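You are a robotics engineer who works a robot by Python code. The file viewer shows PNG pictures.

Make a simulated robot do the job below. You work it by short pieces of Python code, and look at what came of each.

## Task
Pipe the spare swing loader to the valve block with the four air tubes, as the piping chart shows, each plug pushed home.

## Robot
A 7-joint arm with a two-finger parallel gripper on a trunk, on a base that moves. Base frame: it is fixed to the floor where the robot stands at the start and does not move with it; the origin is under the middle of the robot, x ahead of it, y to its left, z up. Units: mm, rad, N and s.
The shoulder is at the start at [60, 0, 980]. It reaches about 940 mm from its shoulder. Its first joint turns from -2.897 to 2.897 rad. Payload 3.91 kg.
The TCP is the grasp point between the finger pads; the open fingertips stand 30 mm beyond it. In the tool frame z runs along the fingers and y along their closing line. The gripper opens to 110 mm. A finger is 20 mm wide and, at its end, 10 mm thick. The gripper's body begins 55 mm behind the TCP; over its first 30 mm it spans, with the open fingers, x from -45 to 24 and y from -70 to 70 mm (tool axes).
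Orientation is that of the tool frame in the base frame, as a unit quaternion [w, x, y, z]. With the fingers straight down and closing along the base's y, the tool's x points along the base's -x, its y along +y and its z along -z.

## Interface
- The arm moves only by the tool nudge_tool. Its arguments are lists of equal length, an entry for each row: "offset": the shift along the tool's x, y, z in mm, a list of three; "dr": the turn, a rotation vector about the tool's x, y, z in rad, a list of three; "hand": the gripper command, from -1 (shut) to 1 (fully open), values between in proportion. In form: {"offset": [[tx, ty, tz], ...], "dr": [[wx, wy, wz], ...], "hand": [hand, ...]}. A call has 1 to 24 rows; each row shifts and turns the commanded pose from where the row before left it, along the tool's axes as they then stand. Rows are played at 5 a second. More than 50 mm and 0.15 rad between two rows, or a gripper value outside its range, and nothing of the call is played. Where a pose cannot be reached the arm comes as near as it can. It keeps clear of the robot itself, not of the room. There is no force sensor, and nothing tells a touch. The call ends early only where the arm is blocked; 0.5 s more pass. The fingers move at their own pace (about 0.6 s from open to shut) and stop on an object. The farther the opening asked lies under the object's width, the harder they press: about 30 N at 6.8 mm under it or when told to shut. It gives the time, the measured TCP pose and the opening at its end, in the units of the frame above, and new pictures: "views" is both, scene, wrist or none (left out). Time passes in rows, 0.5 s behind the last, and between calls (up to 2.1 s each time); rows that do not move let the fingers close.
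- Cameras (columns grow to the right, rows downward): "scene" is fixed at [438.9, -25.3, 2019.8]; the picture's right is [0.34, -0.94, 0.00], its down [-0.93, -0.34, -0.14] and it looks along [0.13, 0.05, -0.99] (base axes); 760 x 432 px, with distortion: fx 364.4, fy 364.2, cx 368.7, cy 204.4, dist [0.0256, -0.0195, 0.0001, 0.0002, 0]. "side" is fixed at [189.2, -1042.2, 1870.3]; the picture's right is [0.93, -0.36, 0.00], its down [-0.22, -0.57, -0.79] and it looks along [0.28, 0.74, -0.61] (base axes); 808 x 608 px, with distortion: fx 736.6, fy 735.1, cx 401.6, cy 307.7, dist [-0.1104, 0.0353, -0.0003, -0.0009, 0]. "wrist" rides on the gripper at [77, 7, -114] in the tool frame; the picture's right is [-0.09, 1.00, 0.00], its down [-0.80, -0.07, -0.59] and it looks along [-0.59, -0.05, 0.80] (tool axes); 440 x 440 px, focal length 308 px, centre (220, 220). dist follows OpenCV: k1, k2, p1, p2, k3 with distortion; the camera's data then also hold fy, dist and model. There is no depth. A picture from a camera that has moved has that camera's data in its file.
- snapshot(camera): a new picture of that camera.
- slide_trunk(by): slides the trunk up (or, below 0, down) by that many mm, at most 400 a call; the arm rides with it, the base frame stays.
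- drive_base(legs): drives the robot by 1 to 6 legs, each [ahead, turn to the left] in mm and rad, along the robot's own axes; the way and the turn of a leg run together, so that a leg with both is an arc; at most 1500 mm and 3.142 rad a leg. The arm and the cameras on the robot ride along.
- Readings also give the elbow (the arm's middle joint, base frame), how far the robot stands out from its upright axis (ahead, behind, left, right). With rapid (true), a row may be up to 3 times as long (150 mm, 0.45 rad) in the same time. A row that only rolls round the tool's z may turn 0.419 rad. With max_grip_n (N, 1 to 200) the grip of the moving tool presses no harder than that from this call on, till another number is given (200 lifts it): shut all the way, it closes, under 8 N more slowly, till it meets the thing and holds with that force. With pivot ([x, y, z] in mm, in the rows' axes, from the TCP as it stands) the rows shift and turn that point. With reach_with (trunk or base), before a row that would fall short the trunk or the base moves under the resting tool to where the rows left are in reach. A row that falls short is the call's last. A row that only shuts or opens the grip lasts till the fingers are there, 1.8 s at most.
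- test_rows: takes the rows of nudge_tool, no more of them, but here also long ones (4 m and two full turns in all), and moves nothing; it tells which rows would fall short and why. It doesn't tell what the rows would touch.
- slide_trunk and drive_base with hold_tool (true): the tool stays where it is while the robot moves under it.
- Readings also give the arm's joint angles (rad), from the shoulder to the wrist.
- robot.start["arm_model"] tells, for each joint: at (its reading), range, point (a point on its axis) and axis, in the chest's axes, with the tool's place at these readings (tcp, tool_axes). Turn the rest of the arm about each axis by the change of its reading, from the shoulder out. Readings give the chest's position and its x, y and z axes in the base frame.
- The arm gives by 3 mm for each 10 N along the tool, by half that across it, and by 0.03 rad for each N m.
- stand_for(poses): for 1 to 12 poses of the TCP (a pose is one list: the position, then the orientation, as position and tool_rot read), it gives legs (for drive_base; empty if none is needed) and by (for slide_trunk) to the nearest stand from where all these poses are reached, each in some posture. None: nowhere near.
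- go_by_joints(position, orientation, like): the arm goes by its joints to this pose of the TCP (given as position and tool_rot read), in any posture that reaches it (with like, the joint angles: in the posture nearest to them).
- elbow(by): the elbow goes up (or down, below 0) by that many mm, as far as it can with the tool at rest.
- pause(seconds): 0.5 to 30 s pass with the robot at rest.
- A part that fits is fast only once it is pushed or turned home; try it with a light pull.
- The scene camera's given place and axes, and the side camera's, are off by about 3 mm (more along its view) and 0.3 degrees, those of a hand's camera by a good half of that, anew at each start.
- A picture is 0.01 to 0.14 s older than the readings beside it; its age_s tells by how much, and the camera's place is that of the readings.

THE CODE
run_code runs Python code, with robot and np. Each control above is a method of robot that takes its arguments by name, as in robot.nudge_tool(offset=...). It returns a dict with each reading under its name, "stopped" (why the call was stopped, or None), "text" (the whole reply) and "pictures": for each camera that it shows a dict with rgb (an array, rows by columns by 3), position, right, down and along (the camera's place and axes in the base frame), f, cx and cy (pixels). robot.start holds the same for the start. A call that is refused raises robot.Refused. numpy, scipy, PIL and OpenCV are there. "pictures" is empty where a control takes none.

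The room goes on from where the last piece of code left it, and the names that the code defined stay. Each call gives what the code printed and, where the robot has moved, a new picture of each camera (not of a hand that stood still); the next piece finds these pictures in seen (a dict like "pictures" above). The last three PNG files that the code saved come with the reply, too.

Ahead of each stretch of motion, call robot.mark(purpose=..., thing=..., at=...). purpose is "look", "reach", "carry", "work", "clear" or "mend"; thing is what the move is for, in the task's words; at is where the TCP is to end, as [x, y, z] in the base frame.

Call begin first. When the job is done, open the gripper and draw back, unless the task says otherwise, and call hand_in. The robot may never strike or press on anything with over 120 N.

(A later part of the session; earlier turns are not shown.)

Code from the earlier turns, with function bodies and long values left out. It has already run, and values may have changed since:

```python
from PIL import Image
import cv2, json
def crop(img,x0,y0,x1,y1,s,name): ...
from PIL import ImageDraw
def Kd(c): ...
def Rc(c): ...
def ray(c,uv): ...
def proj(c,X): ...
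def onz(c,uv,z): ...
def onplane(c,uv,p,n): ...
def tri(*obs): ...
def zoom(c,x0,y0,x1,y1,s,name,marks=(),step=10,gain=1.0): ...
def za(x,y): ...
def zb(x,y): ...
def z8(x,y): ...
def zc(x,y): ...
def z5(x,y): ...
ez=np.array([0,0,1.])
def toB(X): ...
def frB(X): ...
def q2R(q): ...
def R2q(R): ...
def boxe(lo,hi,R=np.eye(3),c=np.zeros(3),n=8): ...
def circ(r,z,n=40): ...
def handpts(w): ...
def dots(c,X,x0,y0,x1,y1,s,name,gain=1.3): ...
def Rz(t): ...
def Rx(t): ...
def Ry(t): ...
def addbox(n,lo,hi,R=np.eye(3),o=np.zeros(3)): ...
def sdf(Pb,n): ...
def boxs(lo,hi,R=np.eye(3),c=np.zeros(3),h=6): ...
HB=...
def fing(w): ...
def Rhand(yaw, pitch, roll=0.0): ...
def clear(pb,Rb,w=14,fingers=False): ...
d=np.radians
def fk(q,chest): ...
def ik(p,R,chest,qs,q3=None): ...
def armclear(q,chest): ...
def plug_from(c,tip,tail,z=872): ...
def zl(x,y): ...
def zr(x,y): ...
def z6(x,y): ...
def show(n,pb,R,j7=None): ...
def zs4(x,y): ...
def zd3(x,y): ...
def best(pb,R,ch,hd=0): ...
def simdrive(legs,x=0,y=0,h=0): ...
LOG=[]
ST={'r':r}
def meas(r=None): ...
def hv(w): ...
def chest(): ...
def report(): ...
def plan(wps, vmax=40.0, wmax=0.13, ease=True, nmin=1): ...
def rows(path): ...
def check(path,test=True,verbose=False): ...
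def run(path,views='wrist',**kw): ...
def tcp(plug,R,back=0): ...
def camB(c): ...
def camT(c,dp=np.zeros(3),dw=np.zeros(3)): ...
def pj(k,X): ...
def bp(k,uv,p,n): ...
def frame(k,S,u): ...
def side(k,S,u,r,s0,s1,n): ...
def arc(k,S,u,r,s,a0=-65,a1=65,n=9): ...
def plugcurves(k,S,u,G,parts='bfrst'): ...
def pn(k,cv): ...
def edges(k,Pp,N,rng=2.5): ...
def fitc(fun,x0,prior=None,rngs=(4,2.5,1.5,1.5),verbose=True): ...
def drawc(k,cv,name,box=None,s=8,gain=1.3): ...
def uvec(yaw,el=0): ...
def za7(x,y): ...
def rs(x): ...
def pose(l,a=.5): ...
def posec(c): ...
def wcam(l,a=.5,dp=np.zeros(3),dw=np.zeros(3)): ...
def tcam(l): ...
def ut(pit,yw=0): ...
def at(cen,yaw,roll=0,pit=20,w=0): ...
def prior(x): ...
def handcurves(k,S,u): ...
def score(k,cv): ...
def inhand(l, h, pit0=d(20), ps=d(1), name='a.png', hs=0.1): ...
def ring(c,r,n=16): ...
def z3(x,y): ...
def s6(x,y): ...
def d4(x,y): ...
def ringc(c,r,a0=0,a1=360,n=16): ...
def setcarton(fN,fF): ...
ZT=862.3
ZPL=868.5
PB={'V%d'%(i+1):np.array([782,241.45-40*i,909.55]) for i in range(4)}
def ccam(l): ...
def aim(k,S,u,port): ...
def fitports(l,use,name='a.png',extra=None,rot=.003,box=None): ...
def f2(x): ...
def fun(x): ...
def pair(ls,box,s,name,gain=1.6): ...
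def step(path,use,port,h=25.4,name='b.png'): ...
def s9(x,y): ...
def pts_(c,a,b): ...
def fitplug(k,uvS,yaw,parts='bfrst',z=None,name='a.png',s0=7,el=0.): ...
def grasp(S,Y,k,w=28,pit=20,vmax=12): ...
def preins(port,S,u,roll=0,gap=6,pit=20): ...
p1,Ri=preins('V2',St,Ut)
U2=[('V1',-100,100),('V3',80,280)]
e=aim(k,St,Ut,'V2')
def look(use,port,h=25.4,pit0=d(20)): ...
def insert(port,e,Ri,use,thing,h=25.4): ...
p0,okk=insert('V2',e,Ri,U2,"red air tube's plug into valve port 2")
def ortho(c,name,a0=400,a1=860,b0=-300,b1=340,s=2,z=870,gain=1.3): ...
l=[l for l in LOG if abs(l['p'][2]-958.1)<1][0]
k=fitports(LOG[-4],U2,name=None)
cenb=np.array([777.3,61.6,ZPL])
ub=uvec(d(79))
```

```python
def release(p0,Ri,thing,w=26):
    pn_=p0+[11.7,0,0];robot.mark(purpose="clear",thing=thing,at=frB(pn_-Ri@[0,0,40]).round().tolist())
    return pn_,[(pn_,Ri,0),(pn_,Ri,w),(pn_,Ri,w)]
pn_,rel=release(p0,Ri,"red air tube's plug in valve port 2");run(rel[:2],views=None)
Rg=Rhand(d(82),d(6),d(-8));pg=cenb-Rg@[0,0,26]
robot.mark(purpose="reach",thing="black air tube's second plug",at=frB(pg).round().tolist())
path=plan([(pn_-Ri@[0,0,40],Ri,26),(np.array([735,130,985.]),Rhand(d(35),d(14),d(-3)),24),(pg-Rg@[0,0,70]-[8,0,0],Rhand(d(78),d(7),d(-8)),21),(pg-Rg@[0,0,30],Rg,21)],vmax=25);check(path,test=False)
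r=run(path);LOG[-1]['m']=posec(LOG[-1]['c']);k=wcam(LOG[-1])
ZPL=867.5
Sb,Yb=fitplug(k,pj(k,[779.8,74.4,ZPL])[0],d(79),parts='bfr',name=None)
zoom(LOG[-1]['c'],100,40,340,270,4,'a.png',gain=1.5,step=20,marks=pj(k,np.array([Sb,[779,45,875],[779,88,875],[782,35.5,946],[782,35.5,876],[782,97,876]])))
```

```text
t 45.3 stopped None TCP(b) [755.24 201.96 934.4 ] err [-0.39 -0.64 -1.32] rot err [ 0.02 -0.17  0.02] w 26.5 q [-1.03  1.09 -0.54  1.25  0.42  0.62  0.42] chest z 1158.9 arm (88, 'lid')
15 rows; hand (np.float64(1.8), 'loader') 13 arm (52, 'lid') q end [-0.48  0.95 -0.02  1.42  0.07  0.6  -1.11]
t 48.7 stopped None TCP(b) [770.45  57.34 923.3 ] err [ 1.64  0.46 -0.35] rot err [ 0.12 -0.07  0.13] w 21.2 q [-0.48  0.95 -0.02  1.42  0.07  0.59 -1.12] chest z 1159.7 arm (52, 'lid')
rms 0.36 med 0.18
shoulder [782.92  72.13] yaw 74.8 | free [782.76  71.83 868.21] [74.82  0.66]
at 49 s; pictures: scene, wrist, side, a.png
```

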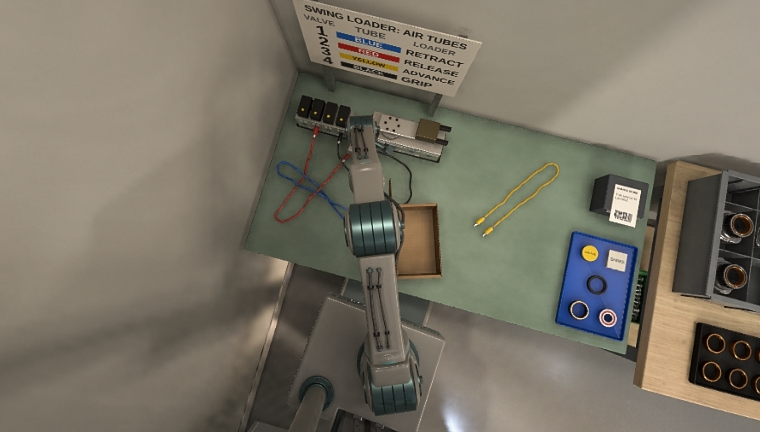

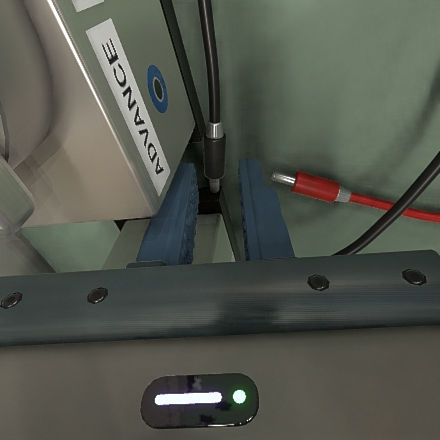

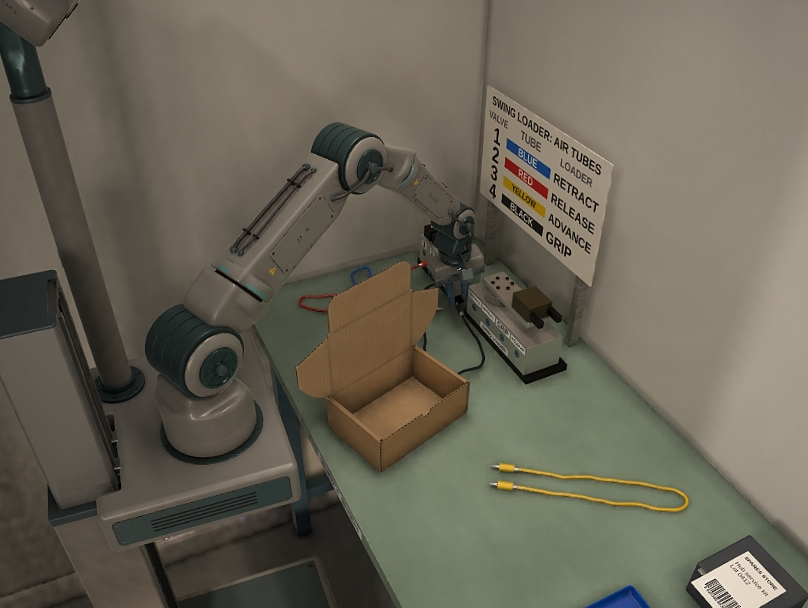

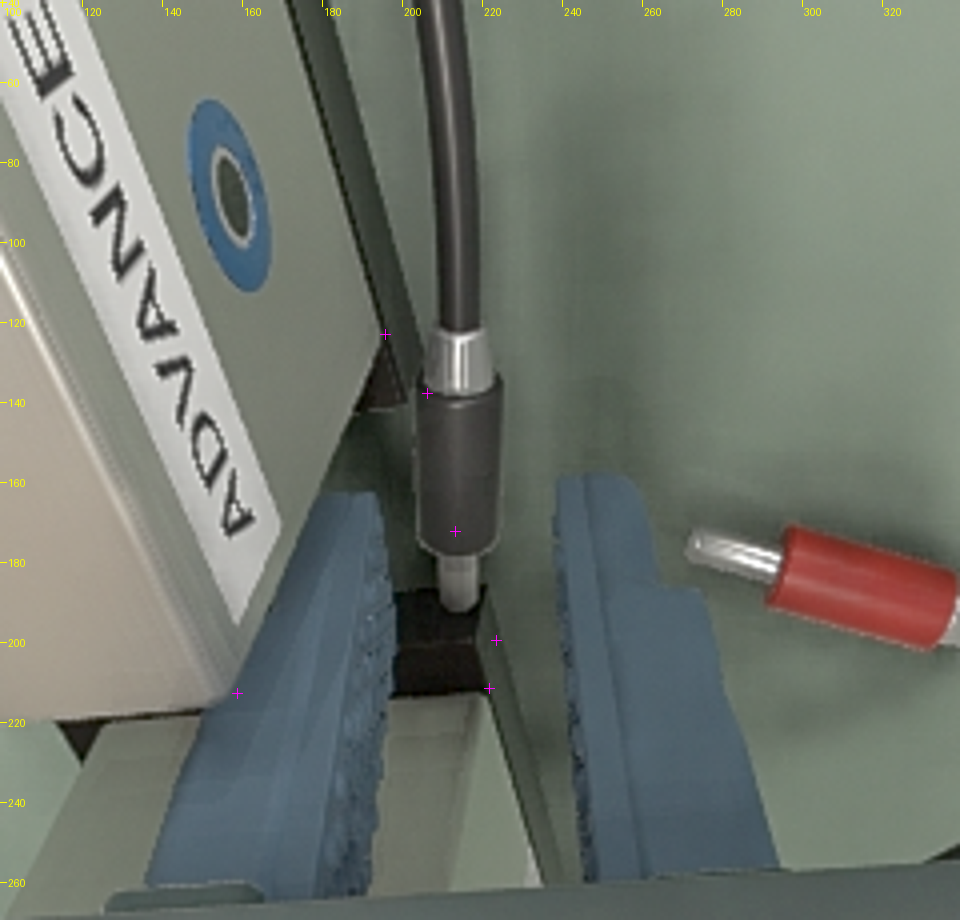

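```python
for n,uv,z in [('lplate corner top',(200.8,140),876),('vplate corner top',(219,200),876),('vplate corner bottom',(221,186),861.5)]: print(n,bp(k,uv,[0,0,z],ez))
addbox('loader',[782.5,-195,ZT],[864,35.5,946]);addbox('lplate',[781.5,-204,861],[872,45,876]);addbox('vplate',[781.5,88,861],[860,274,876]);addbox('valve',[782.5,97,ZT],[853,267,950])
HBold=HB.copy()
HB=np.vstack([boxs([-23.5,-56,-110],[23.5,56,-56.5],h=4),boxs([-45,-18,-110],[-24,18,-64],h=4),HBold[HBold[:,2]<-110.5],HBold[HBold[:,0]>50]])
out=[]
for yw in (75,78,81,84,87):
  for pit in (3,4.5,6,7.5):
    for rol in (6,8):
      for bk in (9,10,11,12,13):
        R=Rhand(d(yw),d(pit),d(-rol));p=Sb-bk*uvec(Yb)-R@[0,0,26.6]-[.5,0,0]
        out.append((min(clear(p-R@[0,0,s],R,20,True) for s in (0,12)),yw,pit,rol,bk,round(p[2],1)))
out.sort(reverse=True);[print(o) for o in out[:8]]
```

```text
lplate corner top [782.04  45.25 876.  ]
vplate corner top [781.65  87.26 876.  ]
vplate corner bottom [782.25  87.12 861.5 ]
((np.float64(3.6), 'loader'), 84, 6, 8, 11, np.float64(893.7))
((np.float64(3.4), 'lplate'), 87, 4.5, 8, 13, np.float64(893.8))
((np.float64(3.4), 'loader'), 84, 6, 8, 10, np.float64(893.7))
((np.float64(3.3), 'lplate'), 84, 6, 8, 12, np.float64(893.7))
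((np.float64(3.3), 'lplate'), 81, 6, 8, 11, np.float64(893.7))
((np.float64(3.3), 'lplate'), 75, 7.5, 8, 9, np.float64(893.6))
((np.float64(3.3), 'coils'), 81, 6, 8, 10, np.float64(893.7))
((np.float64(3.3), 'coils'), 78, 6, 8, 10, np.float64(893.7))
at 49 s; pictures: none, as the robot has not moved
```

```python
Rg=Rhand(d(81),d(6),d(-8));pg=Sb-11*uvec(Yb)-Rg@[0,0,26.8]-[.3,0,0]-(k['p']-ST['p'])*[1,1,0]
path=plan([(pg-Rg@[0,0,14],Rg,20),(pg,Rg,20)],vmax=8)+[(pg,Rg,0)]
r=run(path);LOG[-1]['m']=posec(LOG[-1]['c'])
zoom(LOG[-1]['c'],160,120,280,250,7,'a.png',gain=1.5)
```

```text
t 50.4 stopped None TCP(b) [776.08  59.75 893.5 ] err [ 0.41  0.04 -0.39] rot err [-0.04 -0.23 -0.28] w 11.5 q [-0.48  1.02 -0.03  1.38  0.07  0.57 -1.09] chest z 1159.6 arm (39, 'lid')
at 50 s; pictures: scene, wrist, side, a.png
```

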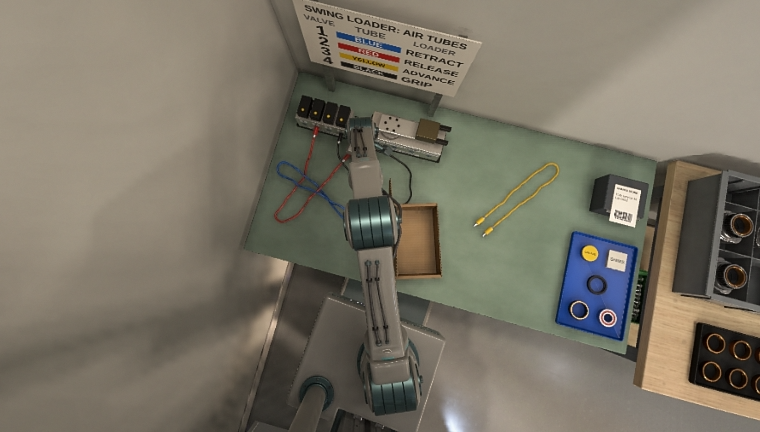

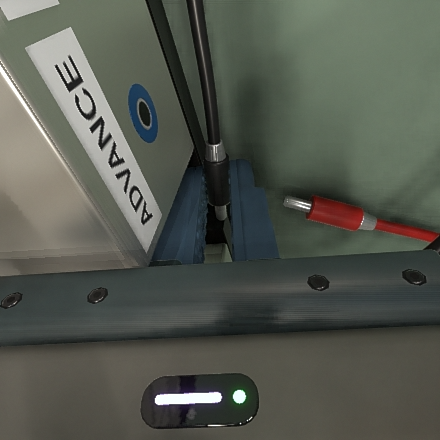

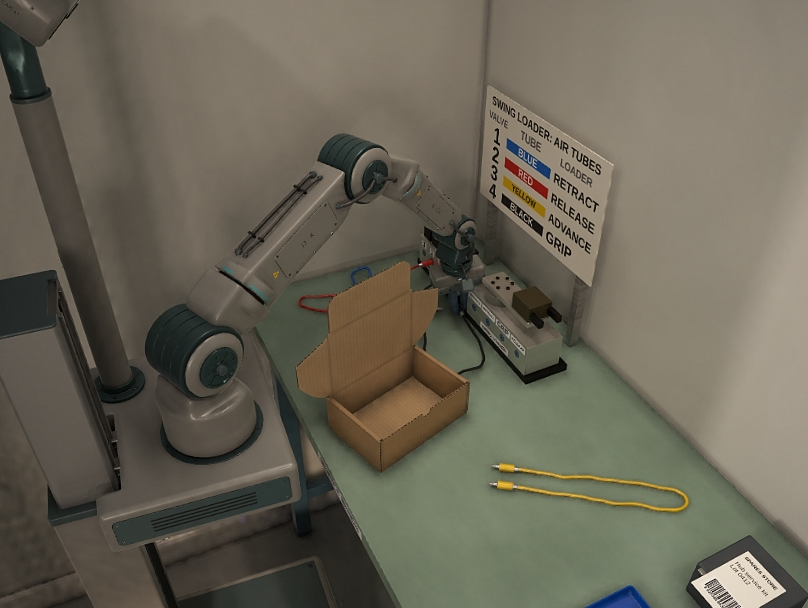

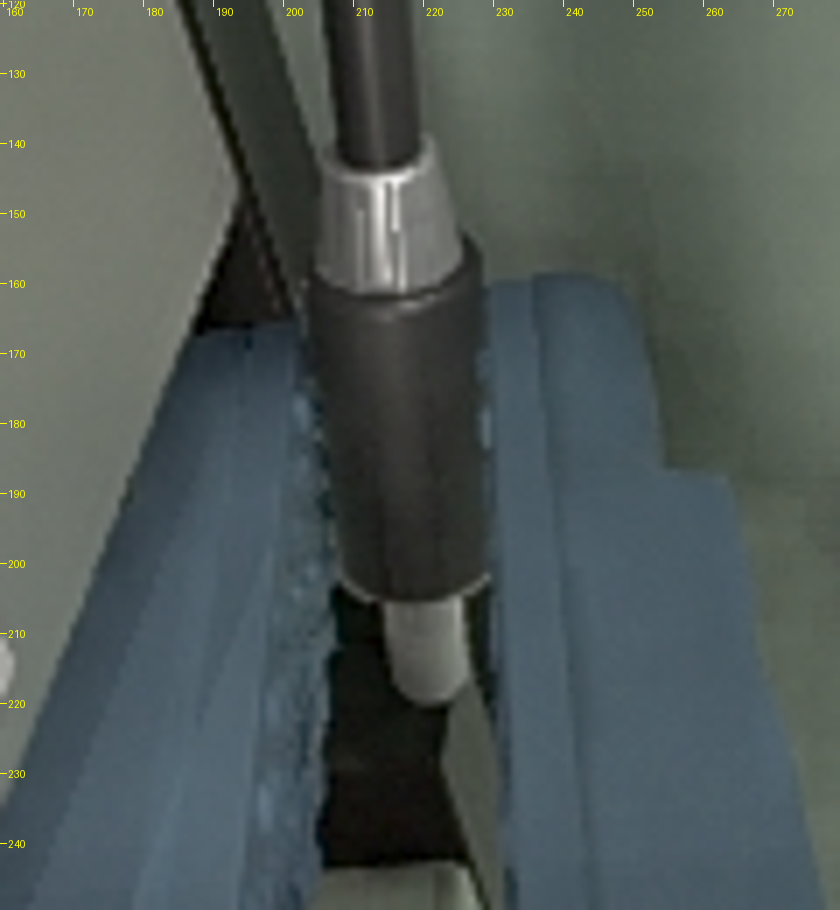

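```python
St,Ut=inhand(LOG[-1],26.8,pit0=d(6),name=None)
ZP=26.8
wps=[at([770,62,880],81,-8,6),at([745,68,925],83,-4,6),at([705,120,960],88,0,6),at([655,190,958],88,0,6),at([630,232,955],82,0,6)]
path=plan(wps,vmax=25);check(path[1:],test=False)
robot.mark(purpose="carry",thing="black air tube's second plug, loop out from behind the carton",at=frB(wps[-1][0]).round().tolist())
r=run(path);LOG[-1]['m']=posec(LOG[-1]['c'])
```

```text
rms 0.51 med 0.12
in hand S [-11.09  -0.12  27.79] h 26.75 pitch,yaw [ 5.36 -0.52] tip px [221.21 217.19]
12 rows; hand (np.float64(13.0), 'loader') 0 arm (56, 'lid') q end [-0.81  0.83 -0.    1.45  0.1   0.78 -0.78]
t 53.5 stopped None TCP(b) [627.48 229.43 983.1 ] err [-2.13  0.2   1.45] rot err [-0.24  0.09  0.23] w 11.5 q [-0.81  0.83 -0.01  1.46  0.11  0.78 -0.79] chest z 1159.5 arm (83, 'wallL')
at 53 s; pictures: scene, wrist, side
```

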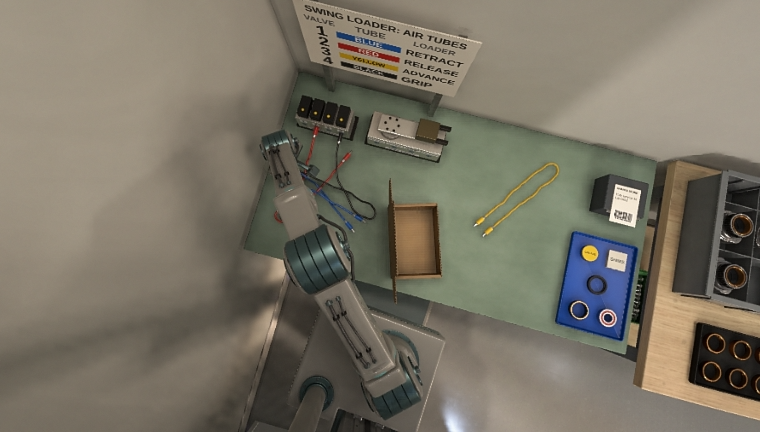

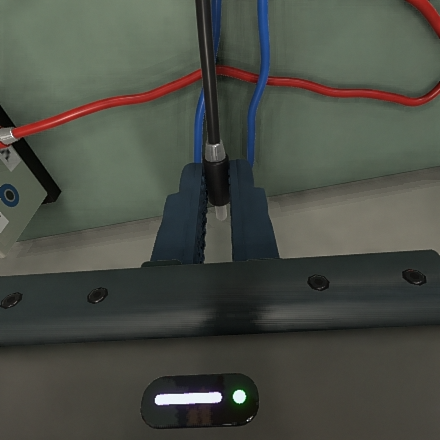

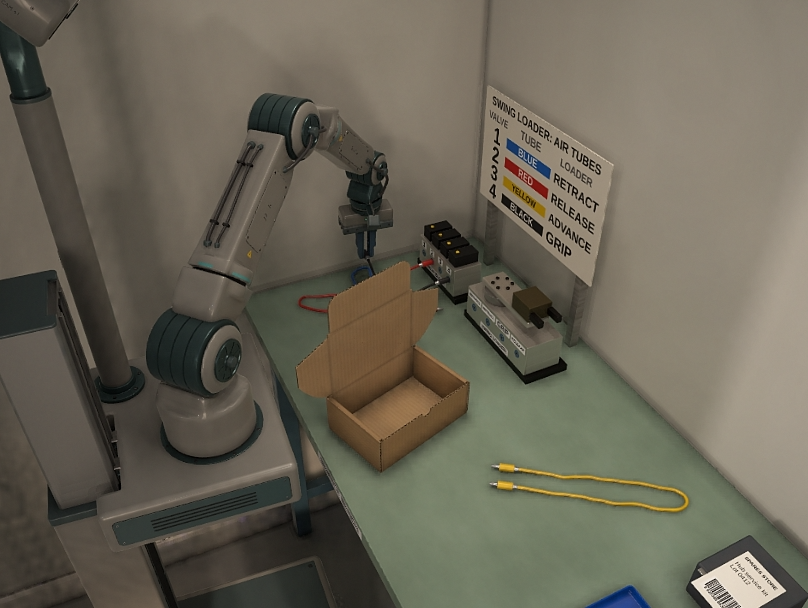

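```python
ortho(seen['scene'],'a.png',b0=-200)
```

```text
at 53 s; pictures: a.png
```

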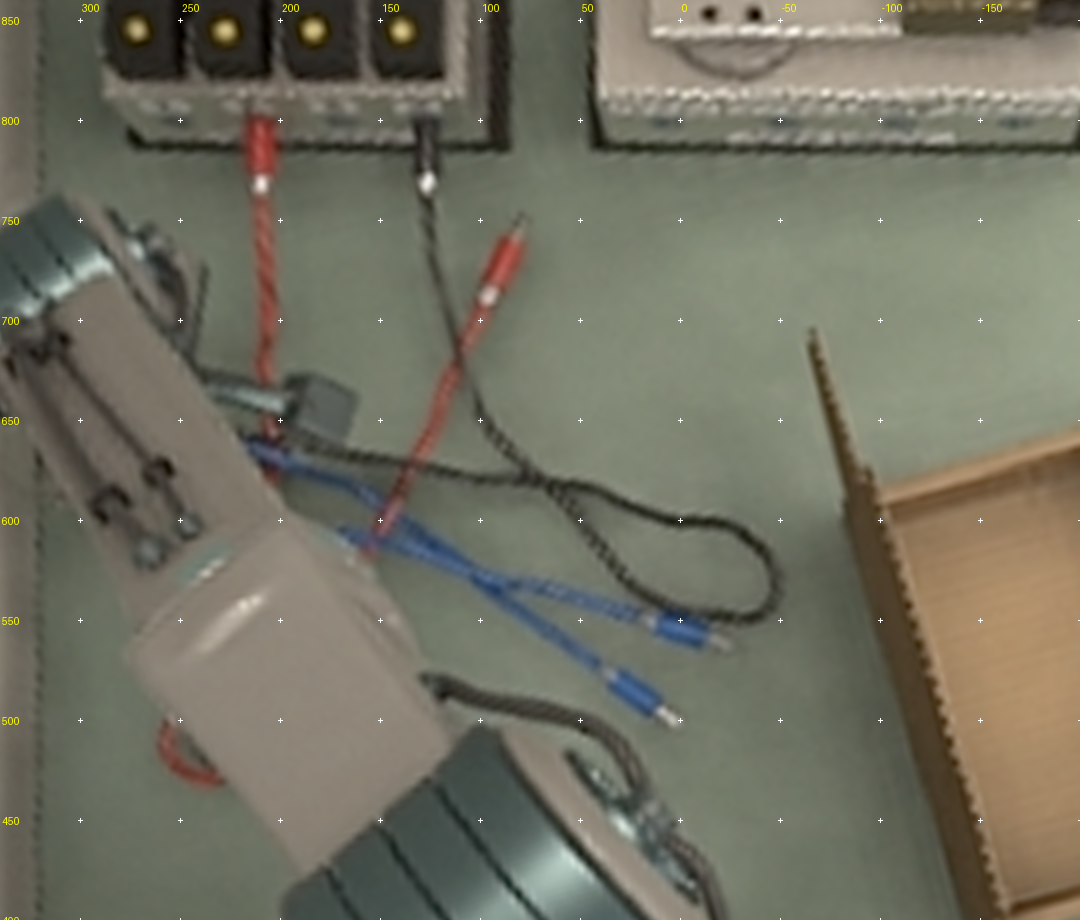

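```python
wps=[at([672,200,945],52,0,6),at([712,150,940],22,0,6),at([735,85,930],2,0,6),at([745,30,905],-6,0,6),at([748,8,880],-6,0,6)]
path=plan(wps,vmax=25);check(path,test=False)
robot.mark(purpose="carry",thing="black air tube's second plug toward the GRIP port",at=frB(wps[-1][0]).round().tolist())
r=run(path);LOG[-1]['m']=posec(LOG[-1]['c'])
St,Ut=inhand(LOG[-1],26.8,pit0=d(6),name=None)
s=robot.snapshot(camera='scene');ortho(s['pictures']['scene'],'a.png',a0=350,b0=-200)
```

```text
16 rows; hand (np.float64(14.4), 'swing') 15 arm (60, 'flaps') q end [-0.68  0.97 -0.38  1.52  0.46  0.64  0.13]
t 57.1 stopped None TCP(b) [744.71   9.74 905.  ] err [-0.5   1.44 -1.65] rot err [ 0.04 -0.08 -0.02] w 11.5 q [-0.69  0.97 -0.39  1.52  0.47  0.64  0.12] chest z 1158.5 arm (59, 'flaps')
rms 0.2 med 0.08
in hand S [-11.13   0.02  27.89] h 26.84 pitch,yaw [ 5.4  -0.08] tip px [221.64 217.1 ]
at 58 s; pictures: scene, wrist, side, a.png
```

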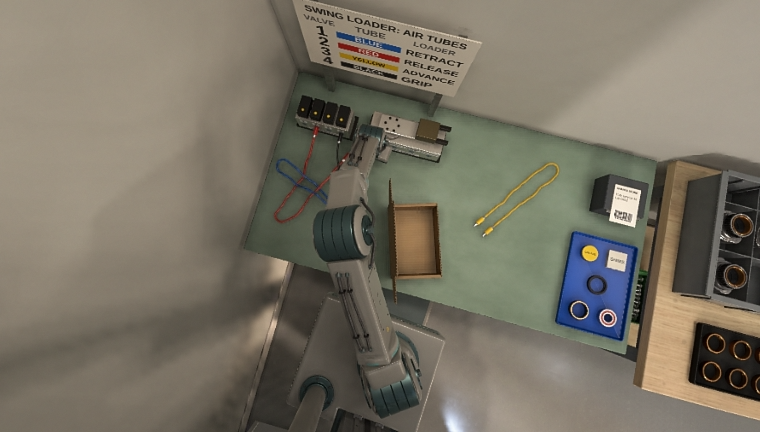

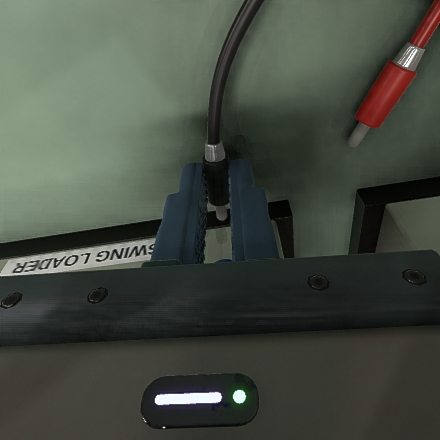

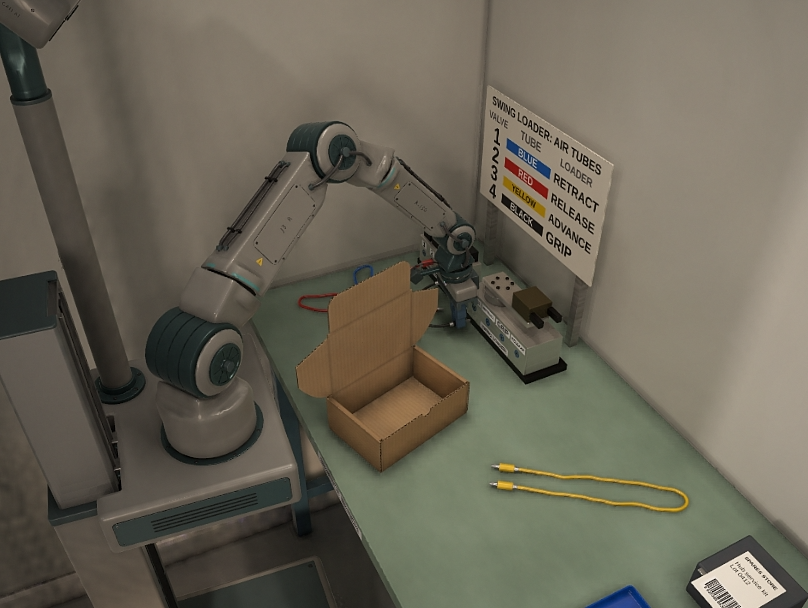

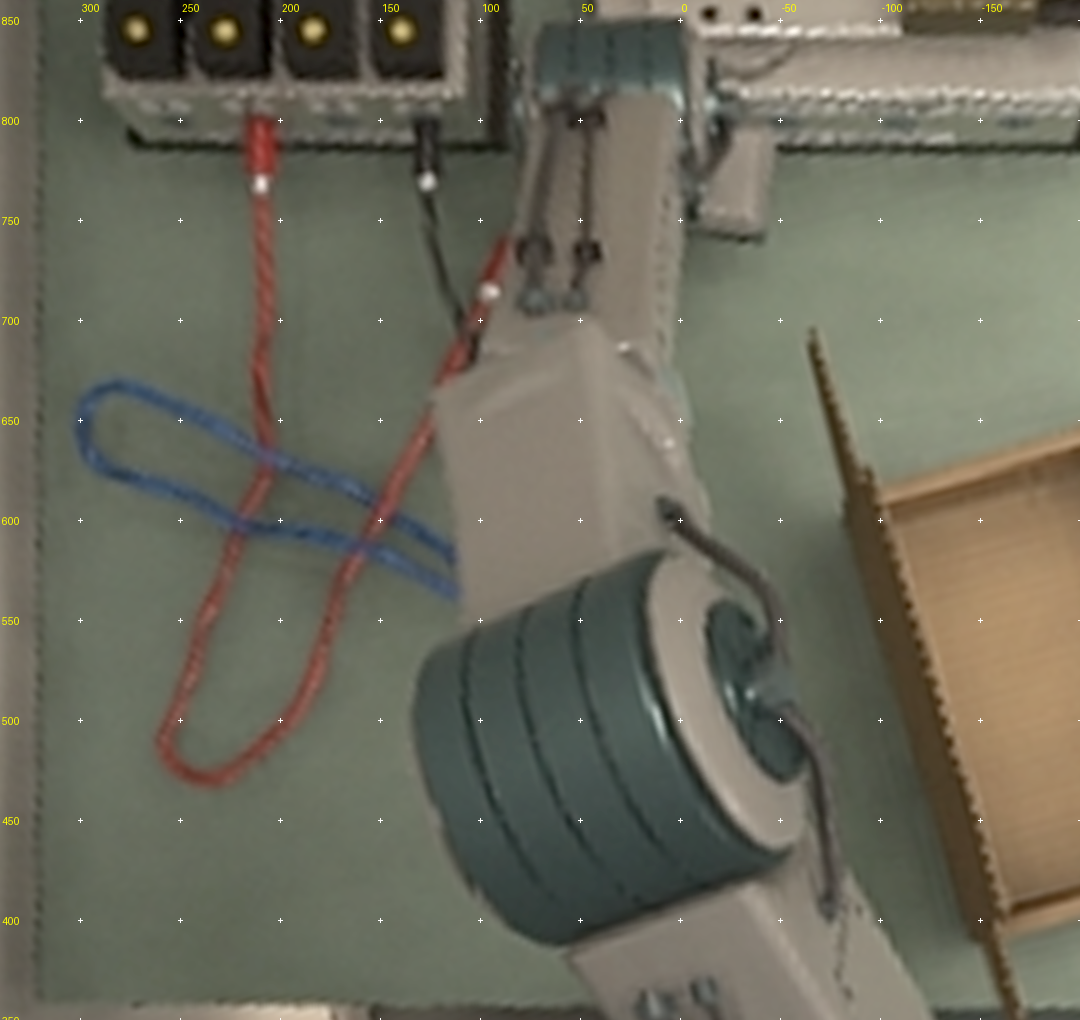

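```python
yw=d(-11);u_=uvec(yw);Ssd=np.array([781.5-3-13.2,4,ZPL+.3])
R1=Rhand(yw,d(8));p1=Ssd-R1@St
R2=Rhand(yw,d(20));p2=Ssd+2*u_-[0,0,.3]-16.5*u_-R2@[0,0,26.2]
path=plan([(p1,R1,0)],vmax=8)+[(p1,R1,17)]
Rm=Rhand(yw,d(14));path+=[((p1+p2)/2+[0,0,.3],Rm,17),(p2,R2,17)]
print(p1,p2);check(path,test=False,verbose=True)
robot.mark(purpose="mend",thing="black air tube's second plug (leaning grip needed for the GRIP port)",at=frB(p2).round().tolist())
r=run(path);LOG[-1]['m']=posec(LOG[-1]['c']);k=wcam(LOG[-1])
Sb,Yb=fitplug(k,pj(k,Ssd+2*u_)[0],yw,parts='frst',s0=9.5)
print('in tool',k['R'].T@(Sb-k['p']))
```

```text
[750.67   6.82 893.87] [742.27   8.48 892.12]
[746.81   7.86 902.91] (np.float64(13.4), 'swing') (58, 'flaps') [-0.69  0.98 -0.4   1.52  0.47  0.63  0.14]
[749.47   7.15 896.68] (np.float64(11.3), 'swing') (55, 'flaps') [-0.7   0.99 -0.41  1.52  0.49  0.61  0.18]
[750.67   6.82 893.87] (np.float64(10.5), 'swing') (53, 'flaps') [-0.71  1.   -0.42  1.52  0.49  0.6   0.19]
[750.67   6.82 893.87] (np.float64(10.5), 'swing') (53, 'flaps') [-0.71  1.   -0.42  1.52  0.49  0.6   0.19]
[746.47   7.65 893.3 ] (np.float64(14.9), 'lplate') (42, 'flaps') [-0.75  0.98 -0.43  1.61  0.5   0.44  0.2 ]
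[742.27   8.48 892.12] (np.float64(16.4), 'lplate') (35, 'flaps') [-0.8   0.96 -0.45  1.69  0.52  0.29  0.21]
6 rows; hand (np.float64(10.5), 'swing') 2 arm (35, 'flaps') q end [-0.8   0.96 -0.45  1.69  0.52  0.29  0.21]
t 60.7 stopped None TCP(b) [742.02   9.88 891.7 ] err [-0.25  1.4  -0.42] rot err [-0.03  0.29 -0.28] w 17.5 q [-0.79  0.96 -0.45  1.69  0.51  0.3   0.22] chest z 1158.5 arm (34, 'flaps')
rms 0.43 med 0.19
shoulder [765.91   7.78] yaw -3.3 | free [794.4    1.69 847.31] [ 1.06 10.41]
in tool [-13.77   4.4   31.13]
at 61 s; pictures: scene, wrist, side, a.png
```

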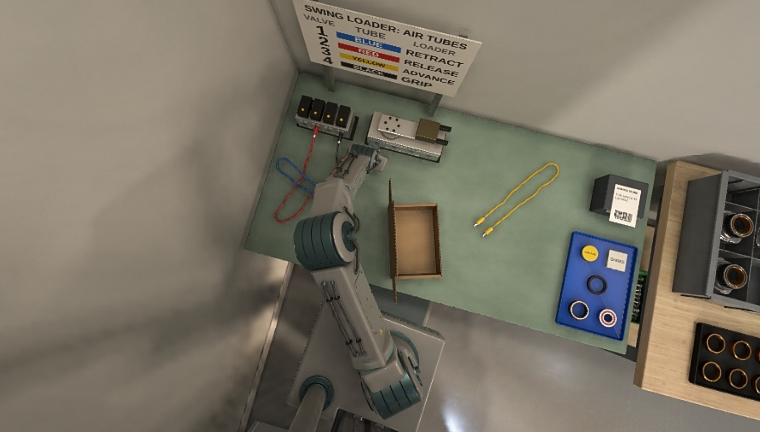

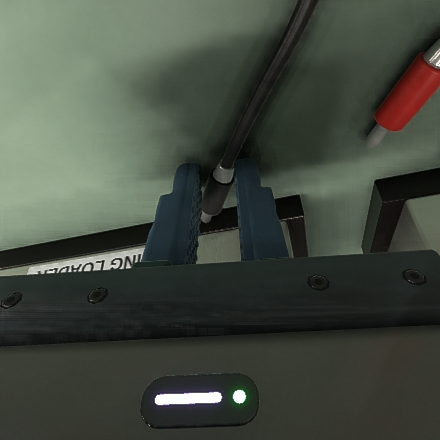

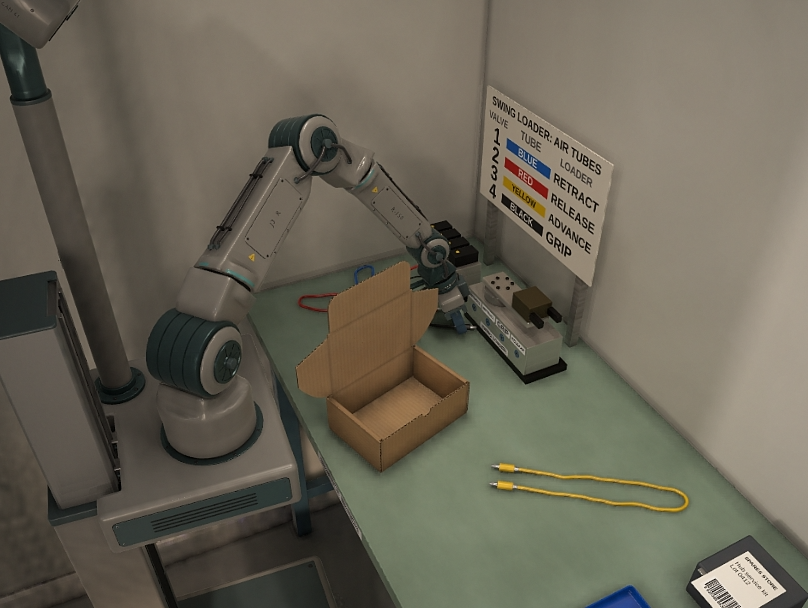

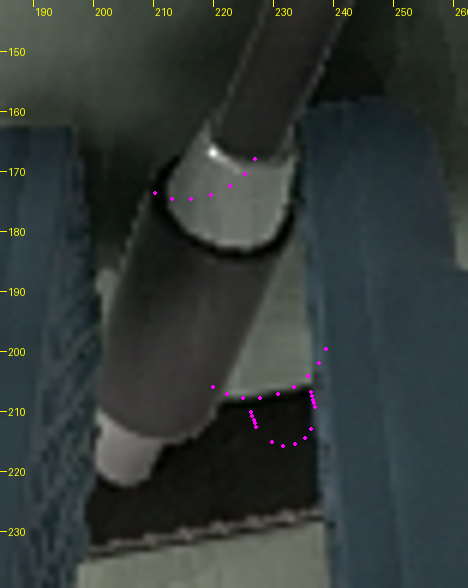

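```python
Sb,Yb=fitplug(k,(211,208),d(-33),parts='bfrt',s0=9.5)
print('in tool',k['R'].T@(Sb-k['p']),'tip',Sb+13.45*uvec(Yb),'centre in tool',k['R'].T@(Sb-13*uvec(Yb)-k['p']))
```

```text
rms 0.54 med 0.34
shoulder [768.93  -3.4 ] yaw -30.4 | free [768.77  -3.38 867.82] [-30.45   0.85]
in tool [-18.61  -5.98  32.88] tip [780.53 -10.2  867.5 ] centre in tool [-7.05 -1.72 28.73]
at 61 s; pictures: a.png
```

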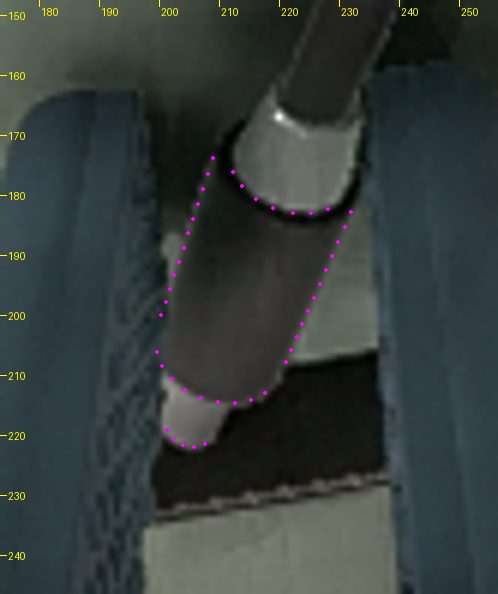

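```python
Rg=Rhand(d(-25),d(20));pg=Sb-17*uvec(Yb)-Rg@[0,0,26.2]-(k['p']-ST['p'])*[1,1,0]
path=plan([(pg,Rg,17.5)],vmax=8,ease=False)+[(pg,Rg,0)];check(path,test=False)
r=run(path);LOG[-1]['m']=posec(LOG[-1]['c'])
HH=26.4
St,Ut=inhand(LOG[-1],HH)
for pit in (20,):
  for rol in (0,15,25,30,35,40,45,50):
    R=Rhand(0,d(pit),d(rol));print(rol,min(clear(PB['L3']-[s,0,0]-R@St,R,12,True) for s in(0,10,22)))
```

```text
3 rows; hand (np.float64(9.4), 'lplate') 1 arm (44, 'flaps') q end [-0.91  1.03 -0.6   1.63  0.57  0.41  0.47]
t 64.1 stopped None TCP(b) [745.34   9.98 892.1 ] err [-1.02  0.62 -0.02] rot err [ 0.02  0.35 -0.23] w 11.7 q [-0.91  1.04 -0.6   1.62  0.57  0.42  0.48] chest z 1158.9 arm (53, 'flaps')
rms 0.37 med 0.14
in hand S [-16.04  -0.43  31.91] h 26.38 pitch,yaw [19.04 -1.29] tip px [220.95 215.83]
0 (np.float64(-6.5), 'flaps')
15 (np.float64(6.8), 'loader')
25 (np.float64(6.8), 'loader')
30 (np.float64(6.8), 'loader')
35 (np.float64(6.8), 'loader')
40 (np.float64(6.8), 'loader')
45 (np.float64(6.8), 'loader')
50 (np.float64(6.8), 'loader')
at 64 s; pictures: scene, wrist, side, a.png
```

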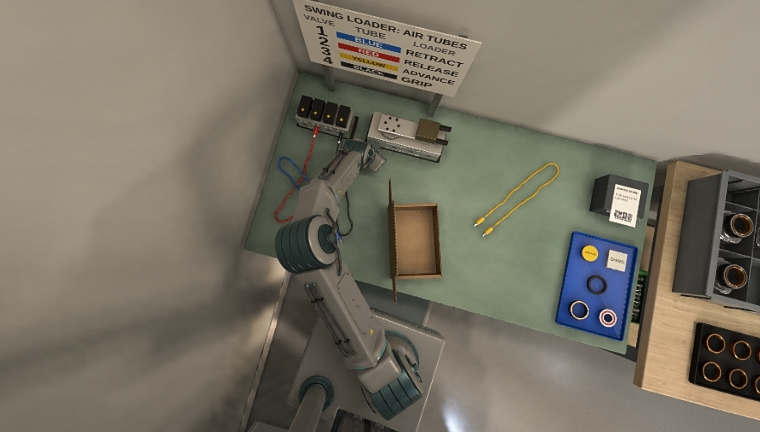

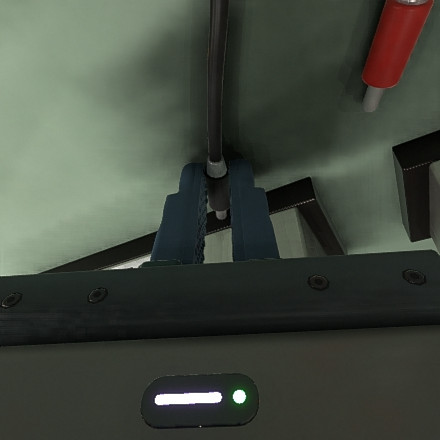

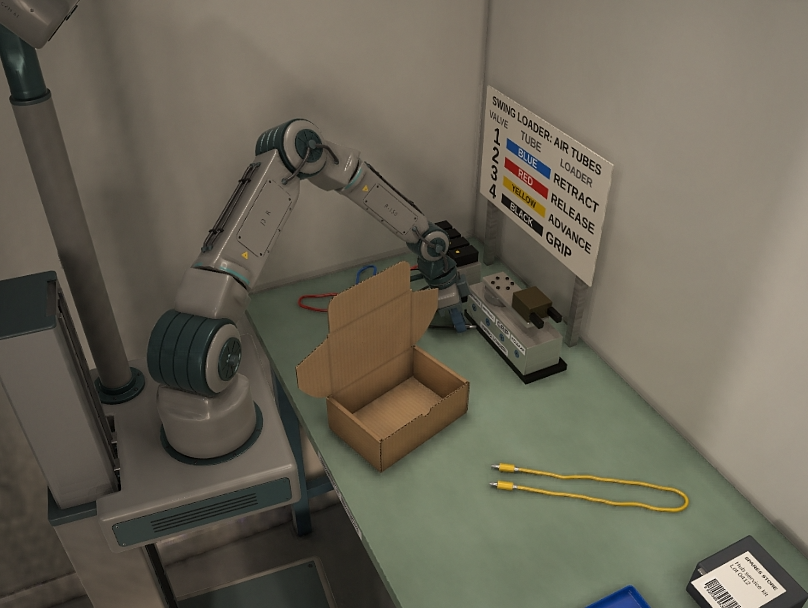

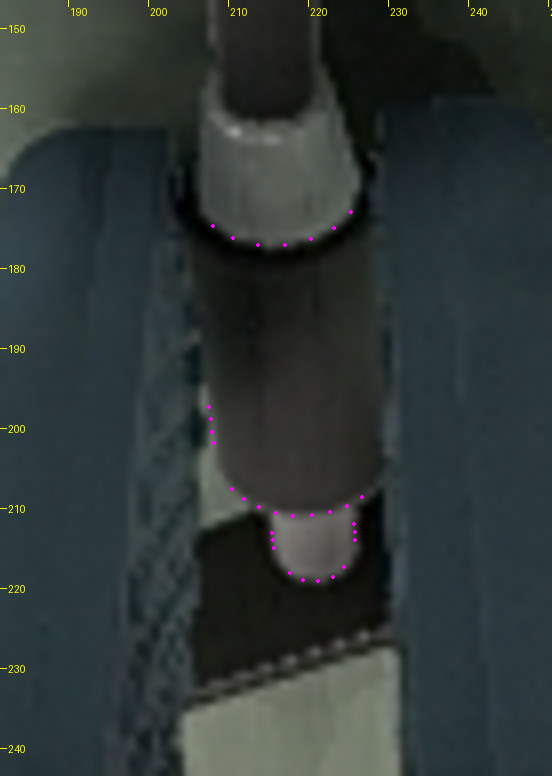

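```python
ZP=26.3
p1,Ri=preins('L3',St,Ut,roll=25,gap=6)
c1=p1+Ri@[0,0,ZP]
wps=[at([742,5,900],-20,0,15),at([733,-25,955],-12,0,5),at([732,-75,968],-6,8,4),at([732,-105,945],0,22,14),(p1-[9,0,0],Ri,0),(p1,Ri,0)]
path=plan(wps,vmax=22);check(path,test=False,verbose=True)
```

```text
[741.57   9.05 904.32] (np.float64(16.2), 'lplate') (54, 'flaps') [-0.89  1.   -0.58  1.64  0.55  0.44  0.43]
[735.82   7.48 924.  ] (np.float64(24.4), 'loader') (59, 'flaps') [-0.86  0.94 -0.55  1.65  0.53  0.49  0.36]
[733.45   2.19 944.69] (np.float64(28.7), 'loader') (69, 'lid') [-0.82  0.89 -0.54  1.64  0.51  0.58  0.3 ]
[731.82  -8.8  965.37] (np.float64(28.4), 'flaps') (70, 'lid') [-0.78  0.85 -0.52  1.63  0.49  0.66  0.23]
[730.85 -22.43 979.92] (np.float64(31.6), 'flaps') (73, 'lid') [-0.73  0.82 -0.5   1.61  0.47  0.74  0.16]
[730.41 -39.87 987.25] (np.float64(37.3), 'flaps') (67, 'lid') [-0.66  0.78 -0.46  1.64  0.5   0.74  0.06]
[730.14 -62.37 992.46] (np.float64(36.1), 'flaps') (65, 'lid') [-0.57  0.75 -0.41  1.67  0.53  0.73 -0.07]
[729.61 -82.02 993.71] (np.float64(29.0), 'lid') (63, 'lid') [-0.47  0.72 -0.35  1.7   0.58  0.71 -0.21]
[ 727.58 -100.83  985.86] (np.float64(24.0), 'lid') (60, 'lid') [-0.31  0.69 -0.22  1.78  0.71  0.61 -0.43]
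[ 725.74 -113.59  972.12] (np.float64(31.7), 'flaps') (64, 'lid') [-0.13  0.7  -0.06  1.84  0.87  0.52 -0.69]
[ 725.92 -115.71  950.64] (np.float64(30.4), 'flaps') (63, 'lid') [-0.    0.74  0.08  1.88  1.01  0.41 -0.89]
[ 727.52 -116.35  931.52] (np.float64(29.9), 'flaps') (67, 'lid') [ 0.15  0.79  0.26  1.91  1.15  0.28 -1.1 ]
[ 736.57 -116.35  931.51] (np.float64(26.3), 'loader') (69, 'lid') [ 0.12  0.8   0.23  1.88  1.13  0.3  -1.06]
13 rows; hand (np.float64(16.2), 'lplate') 0 arm (54, 'flaps') q end [ 0.12  0.8   0.23  1.88  1.13  0.3  -1.06]
at 64 s; pictures: none, as the robot has not moved
```

```python
p1,Ri=preins('L3',St,Ut,roll=30,gap=6)
wps=[at([742,5,900],-20,0,15),at([734,-25,955],-12,0,5),at([735,-78,968],-6,9,3),at([734,-105,945],0,26,13),(p1-[9,0,0],Ri,0),(p1,Ri,0)]
path=plan(wps,vmax=22);check(path,test=False)
robot.mark(purpose="carry",thing="black air tube's second plug to the GRIP port",at=frB(p1).round().tolist())
r=run(path);LOG[-1]['m']=posec(LOG[-1]['c'])
St,Ut=inhand(LOG[-1],HH,name=None)
Image.fromarray(LOG[-1]['c']['rgb'][60:300][::-1,::-1]).resize((1320,720),Image.BICUBIC).save('c.png')
```

```text
13 rows; hand (np.float64(16.6), 'lplate') 0 arm (54, 'flaps') q end [ 0.13  0.82  0.19  1.87  1.27  0.41 -1.19]
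t 67.2 stopped None TCP(b) [ 735.75 -117.67  930.8 ] err [-0.82  0.59  0.21] rot err [ 0.01  0.19 -0.12] w 11.7 q [ 0.17  0.82  0.24  1.88  1.23  0.38 -1.16] chest z 1159.8 arm (86, 'lid')
rms 0.24 med 0.09
in hand S [-15.88  -0.1   31.98] h 26.44 pitch,yaw [19.24 -0.42] tip px [221.83 215.43]
at 67 s; pictures: scene, wrist, side, c.png
```

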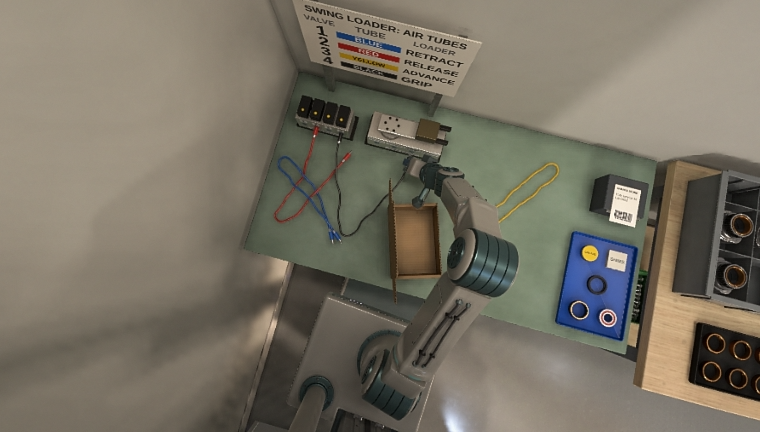

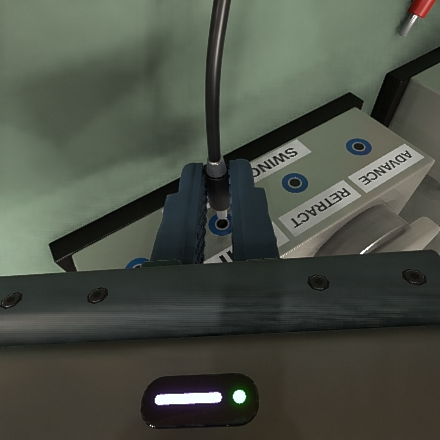

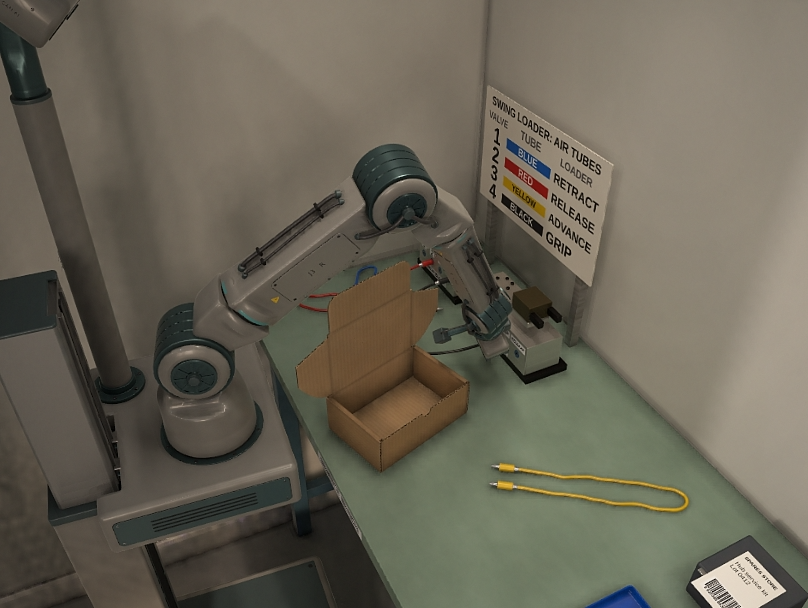

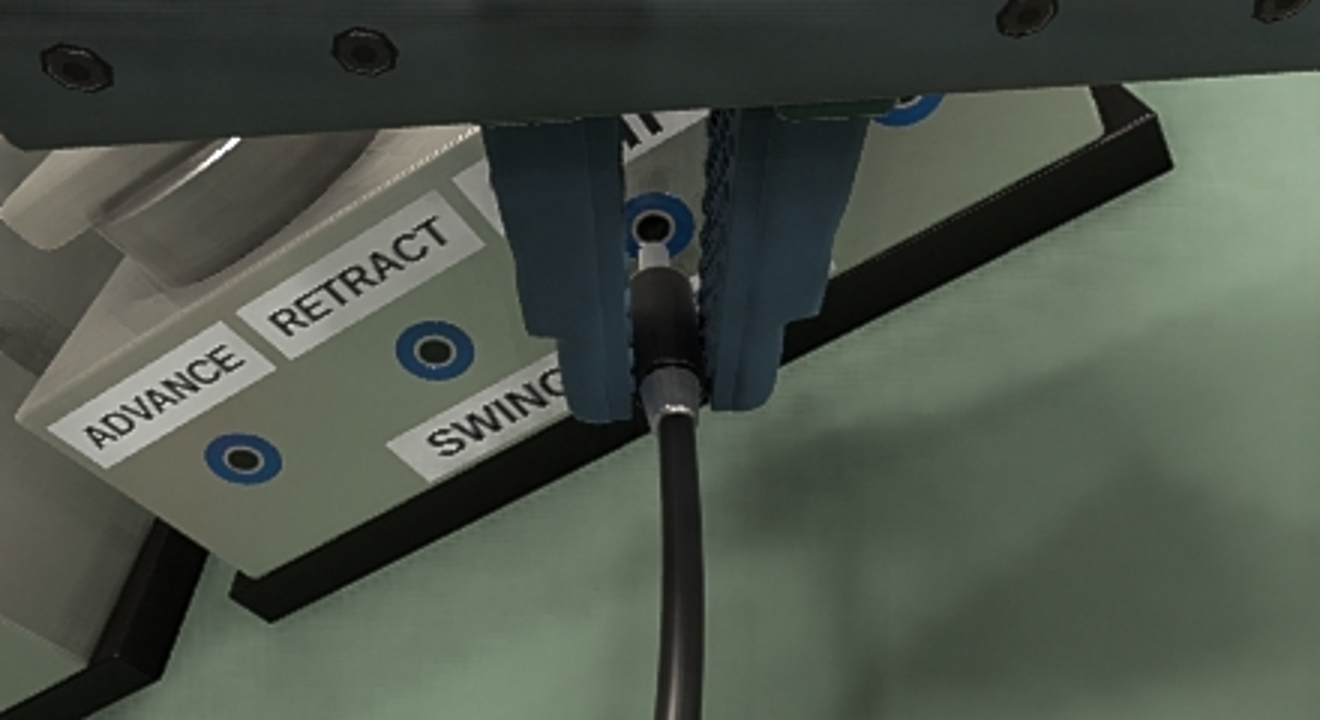

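```python
UL3=['L1','L2',('L3',20,185),('L4',200,300)]
k=fitports(LOG[-1],UL3,box=(100,120,390,280));e=aim(k,St,Ut,'L3')
```

```text
rms 0.12 med 0.08
hand shift [-1.19  0.39 -0.22] turn [-0.13  0.23  0.15] | read [-1.75  0.19  0.47] [-0.    0.22 -0.05]
tip-port [-7.42  0.99 -0.28] axis yaw,elev [-0.6   0.21]
at 67 s; pictures: a.png
```

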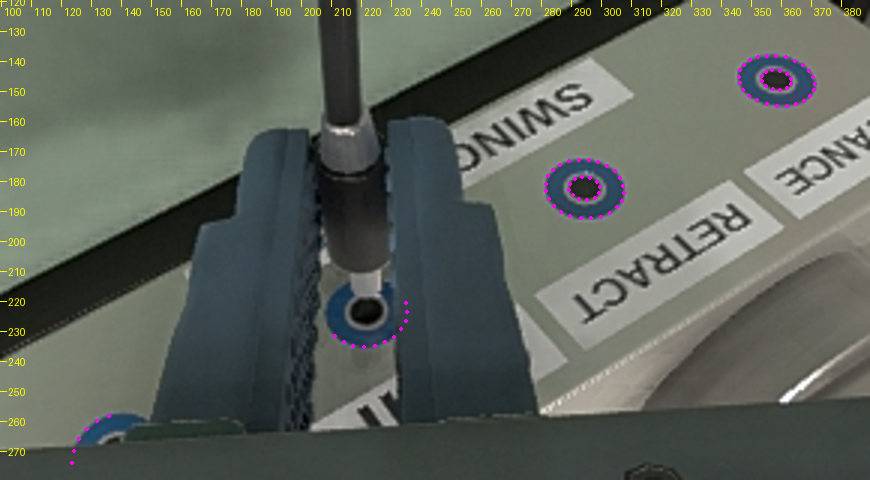

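```python
def insert(port,e,Ri,use,thing,h=26.4):
    up=Ri@[0,0,-1];up[0]=0;up/=np.linalg.norm(up)
    p0=ST['p']-e+0.4*up
    robot.mark(purpose="work",thing=thing,at=frB(p0+[13,0,0]).round().tolist())
    run([(p0+[s,0,0],Ri,0) for s in (min(-2.5,e[0]+3),-.5,2,4.5,7)])
    e1=look(use,port,h)
    if e1[0]<-11.5 or np.linalg.norm(e1[1:])>2.5: print('NOT STARTED');return p0,False
    run([(p0+[s,0,0]-z*up,Ri,0) for s,z in ((10,.3),(13,.6),(16,.9),(19,1),(21.5,1),(23.5,1))])
    e2=look(use,port,h)
    if e2[0]<-1.8: print('NOT HOME');pair(LOG[-2:],(195,150,240,235),8,'b.png');return p0,False
    run([(p0+[s,0,0]-z*up,Ri,0) for s,z in ((17.5,.5),(13.2,0),(10.2,-.2))])
    e3=look(use,port,h);pair(LOG[-3:],(195,180,240,235),7,'b.png')
    return p0,abs(e3[0]-e2[0])<.8
p0,okk=insert('L3',e,Ri,['L1','L2',('L4',215,300)],"black air tube's plug into the GRIP port");print(okk)
ortho(seen['scene'],'a.png',a0=380,b0=-300)
```

```text
t 68.4 stopped None TCP(b) [ 748.29 -118.89  931.4 ] err [-2.7   0.56  0.19] rot err [0.12 0.37 0.07] w 11.6 q [ 0.14  0.84  0.21  1.83  1.18  0.41 -1.1 ] chest z 1158.6 arm (84, 'lid')
rms 0.72 med 0.28
in hand S [-15.17  -0.82  32.11] h 26.30 pitch,yaw [20.95 -1.72] tip px [219.97 213.89]
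rms 0.15 med 0.07
hand shift [-1.95  0.37 -0.4 ] turn [0.05 0.35 0.38] | read [-3.09  0.65  0.1 ] [0.09 0.35 0.17]
   >>> shoulder-port [-7.93 -0.36 -0.57]
t 69.8 stopped None TCP(b) [ 754.88 -119.38  931.3 ] err [-12.62  -0.43   0.95] rot err [0.22 1.01 0.73] w 11.6 q [ 0.1   0.85  0.17  1.78  1.12  0.45 -1.03] chest z 1160.1 arm (81, 'lid')
rms 0.42 med 0.14
in hand S [-16.2   -0.27  31.46] h 26.37 pitch,yaw [17.45 -0.37] tip px [221.62 216.98]
rms 0.12 med 0.06
hand shift [-11.41  -0.59   0.69] turn [0.15 0.95 0.98] | read [-12.09  -0.37   0.92] [0.19 0.99 0.76]
   >>> shoulder-port [-0.48 -0.51  0.51]
t 70.5 stopped None TCP(b) [ 755.71 -119.05  932.1 ] err [1.51 0.5  0.71] rot err [ 0.05 -0.17  0.27] w 11.6 q [ 0.12  0.84  0.18  1.81  1.2   0.42 -1.11] chest z 1158.9 arm (83, 'lid')
rms 0.42 med 0.21
in hand S [-16.44  -0.41  31.31] h 26.37 pitch,yaw [16.7  -0.77] tip px [221.27 217.73]
rms 0.14 med 0.09
hand shift [ 1.17  0.27 -0.84] turn [-0.05 -0.17  0.47] | read [1.36 0.81 0.26] [ 0.05 -0.15  0.32]
   >>> shoulder-port [-0.52 -0.78  0.6 ]
True
at 71 s; pictures: scene, wrist, side, b.png, a.png
```

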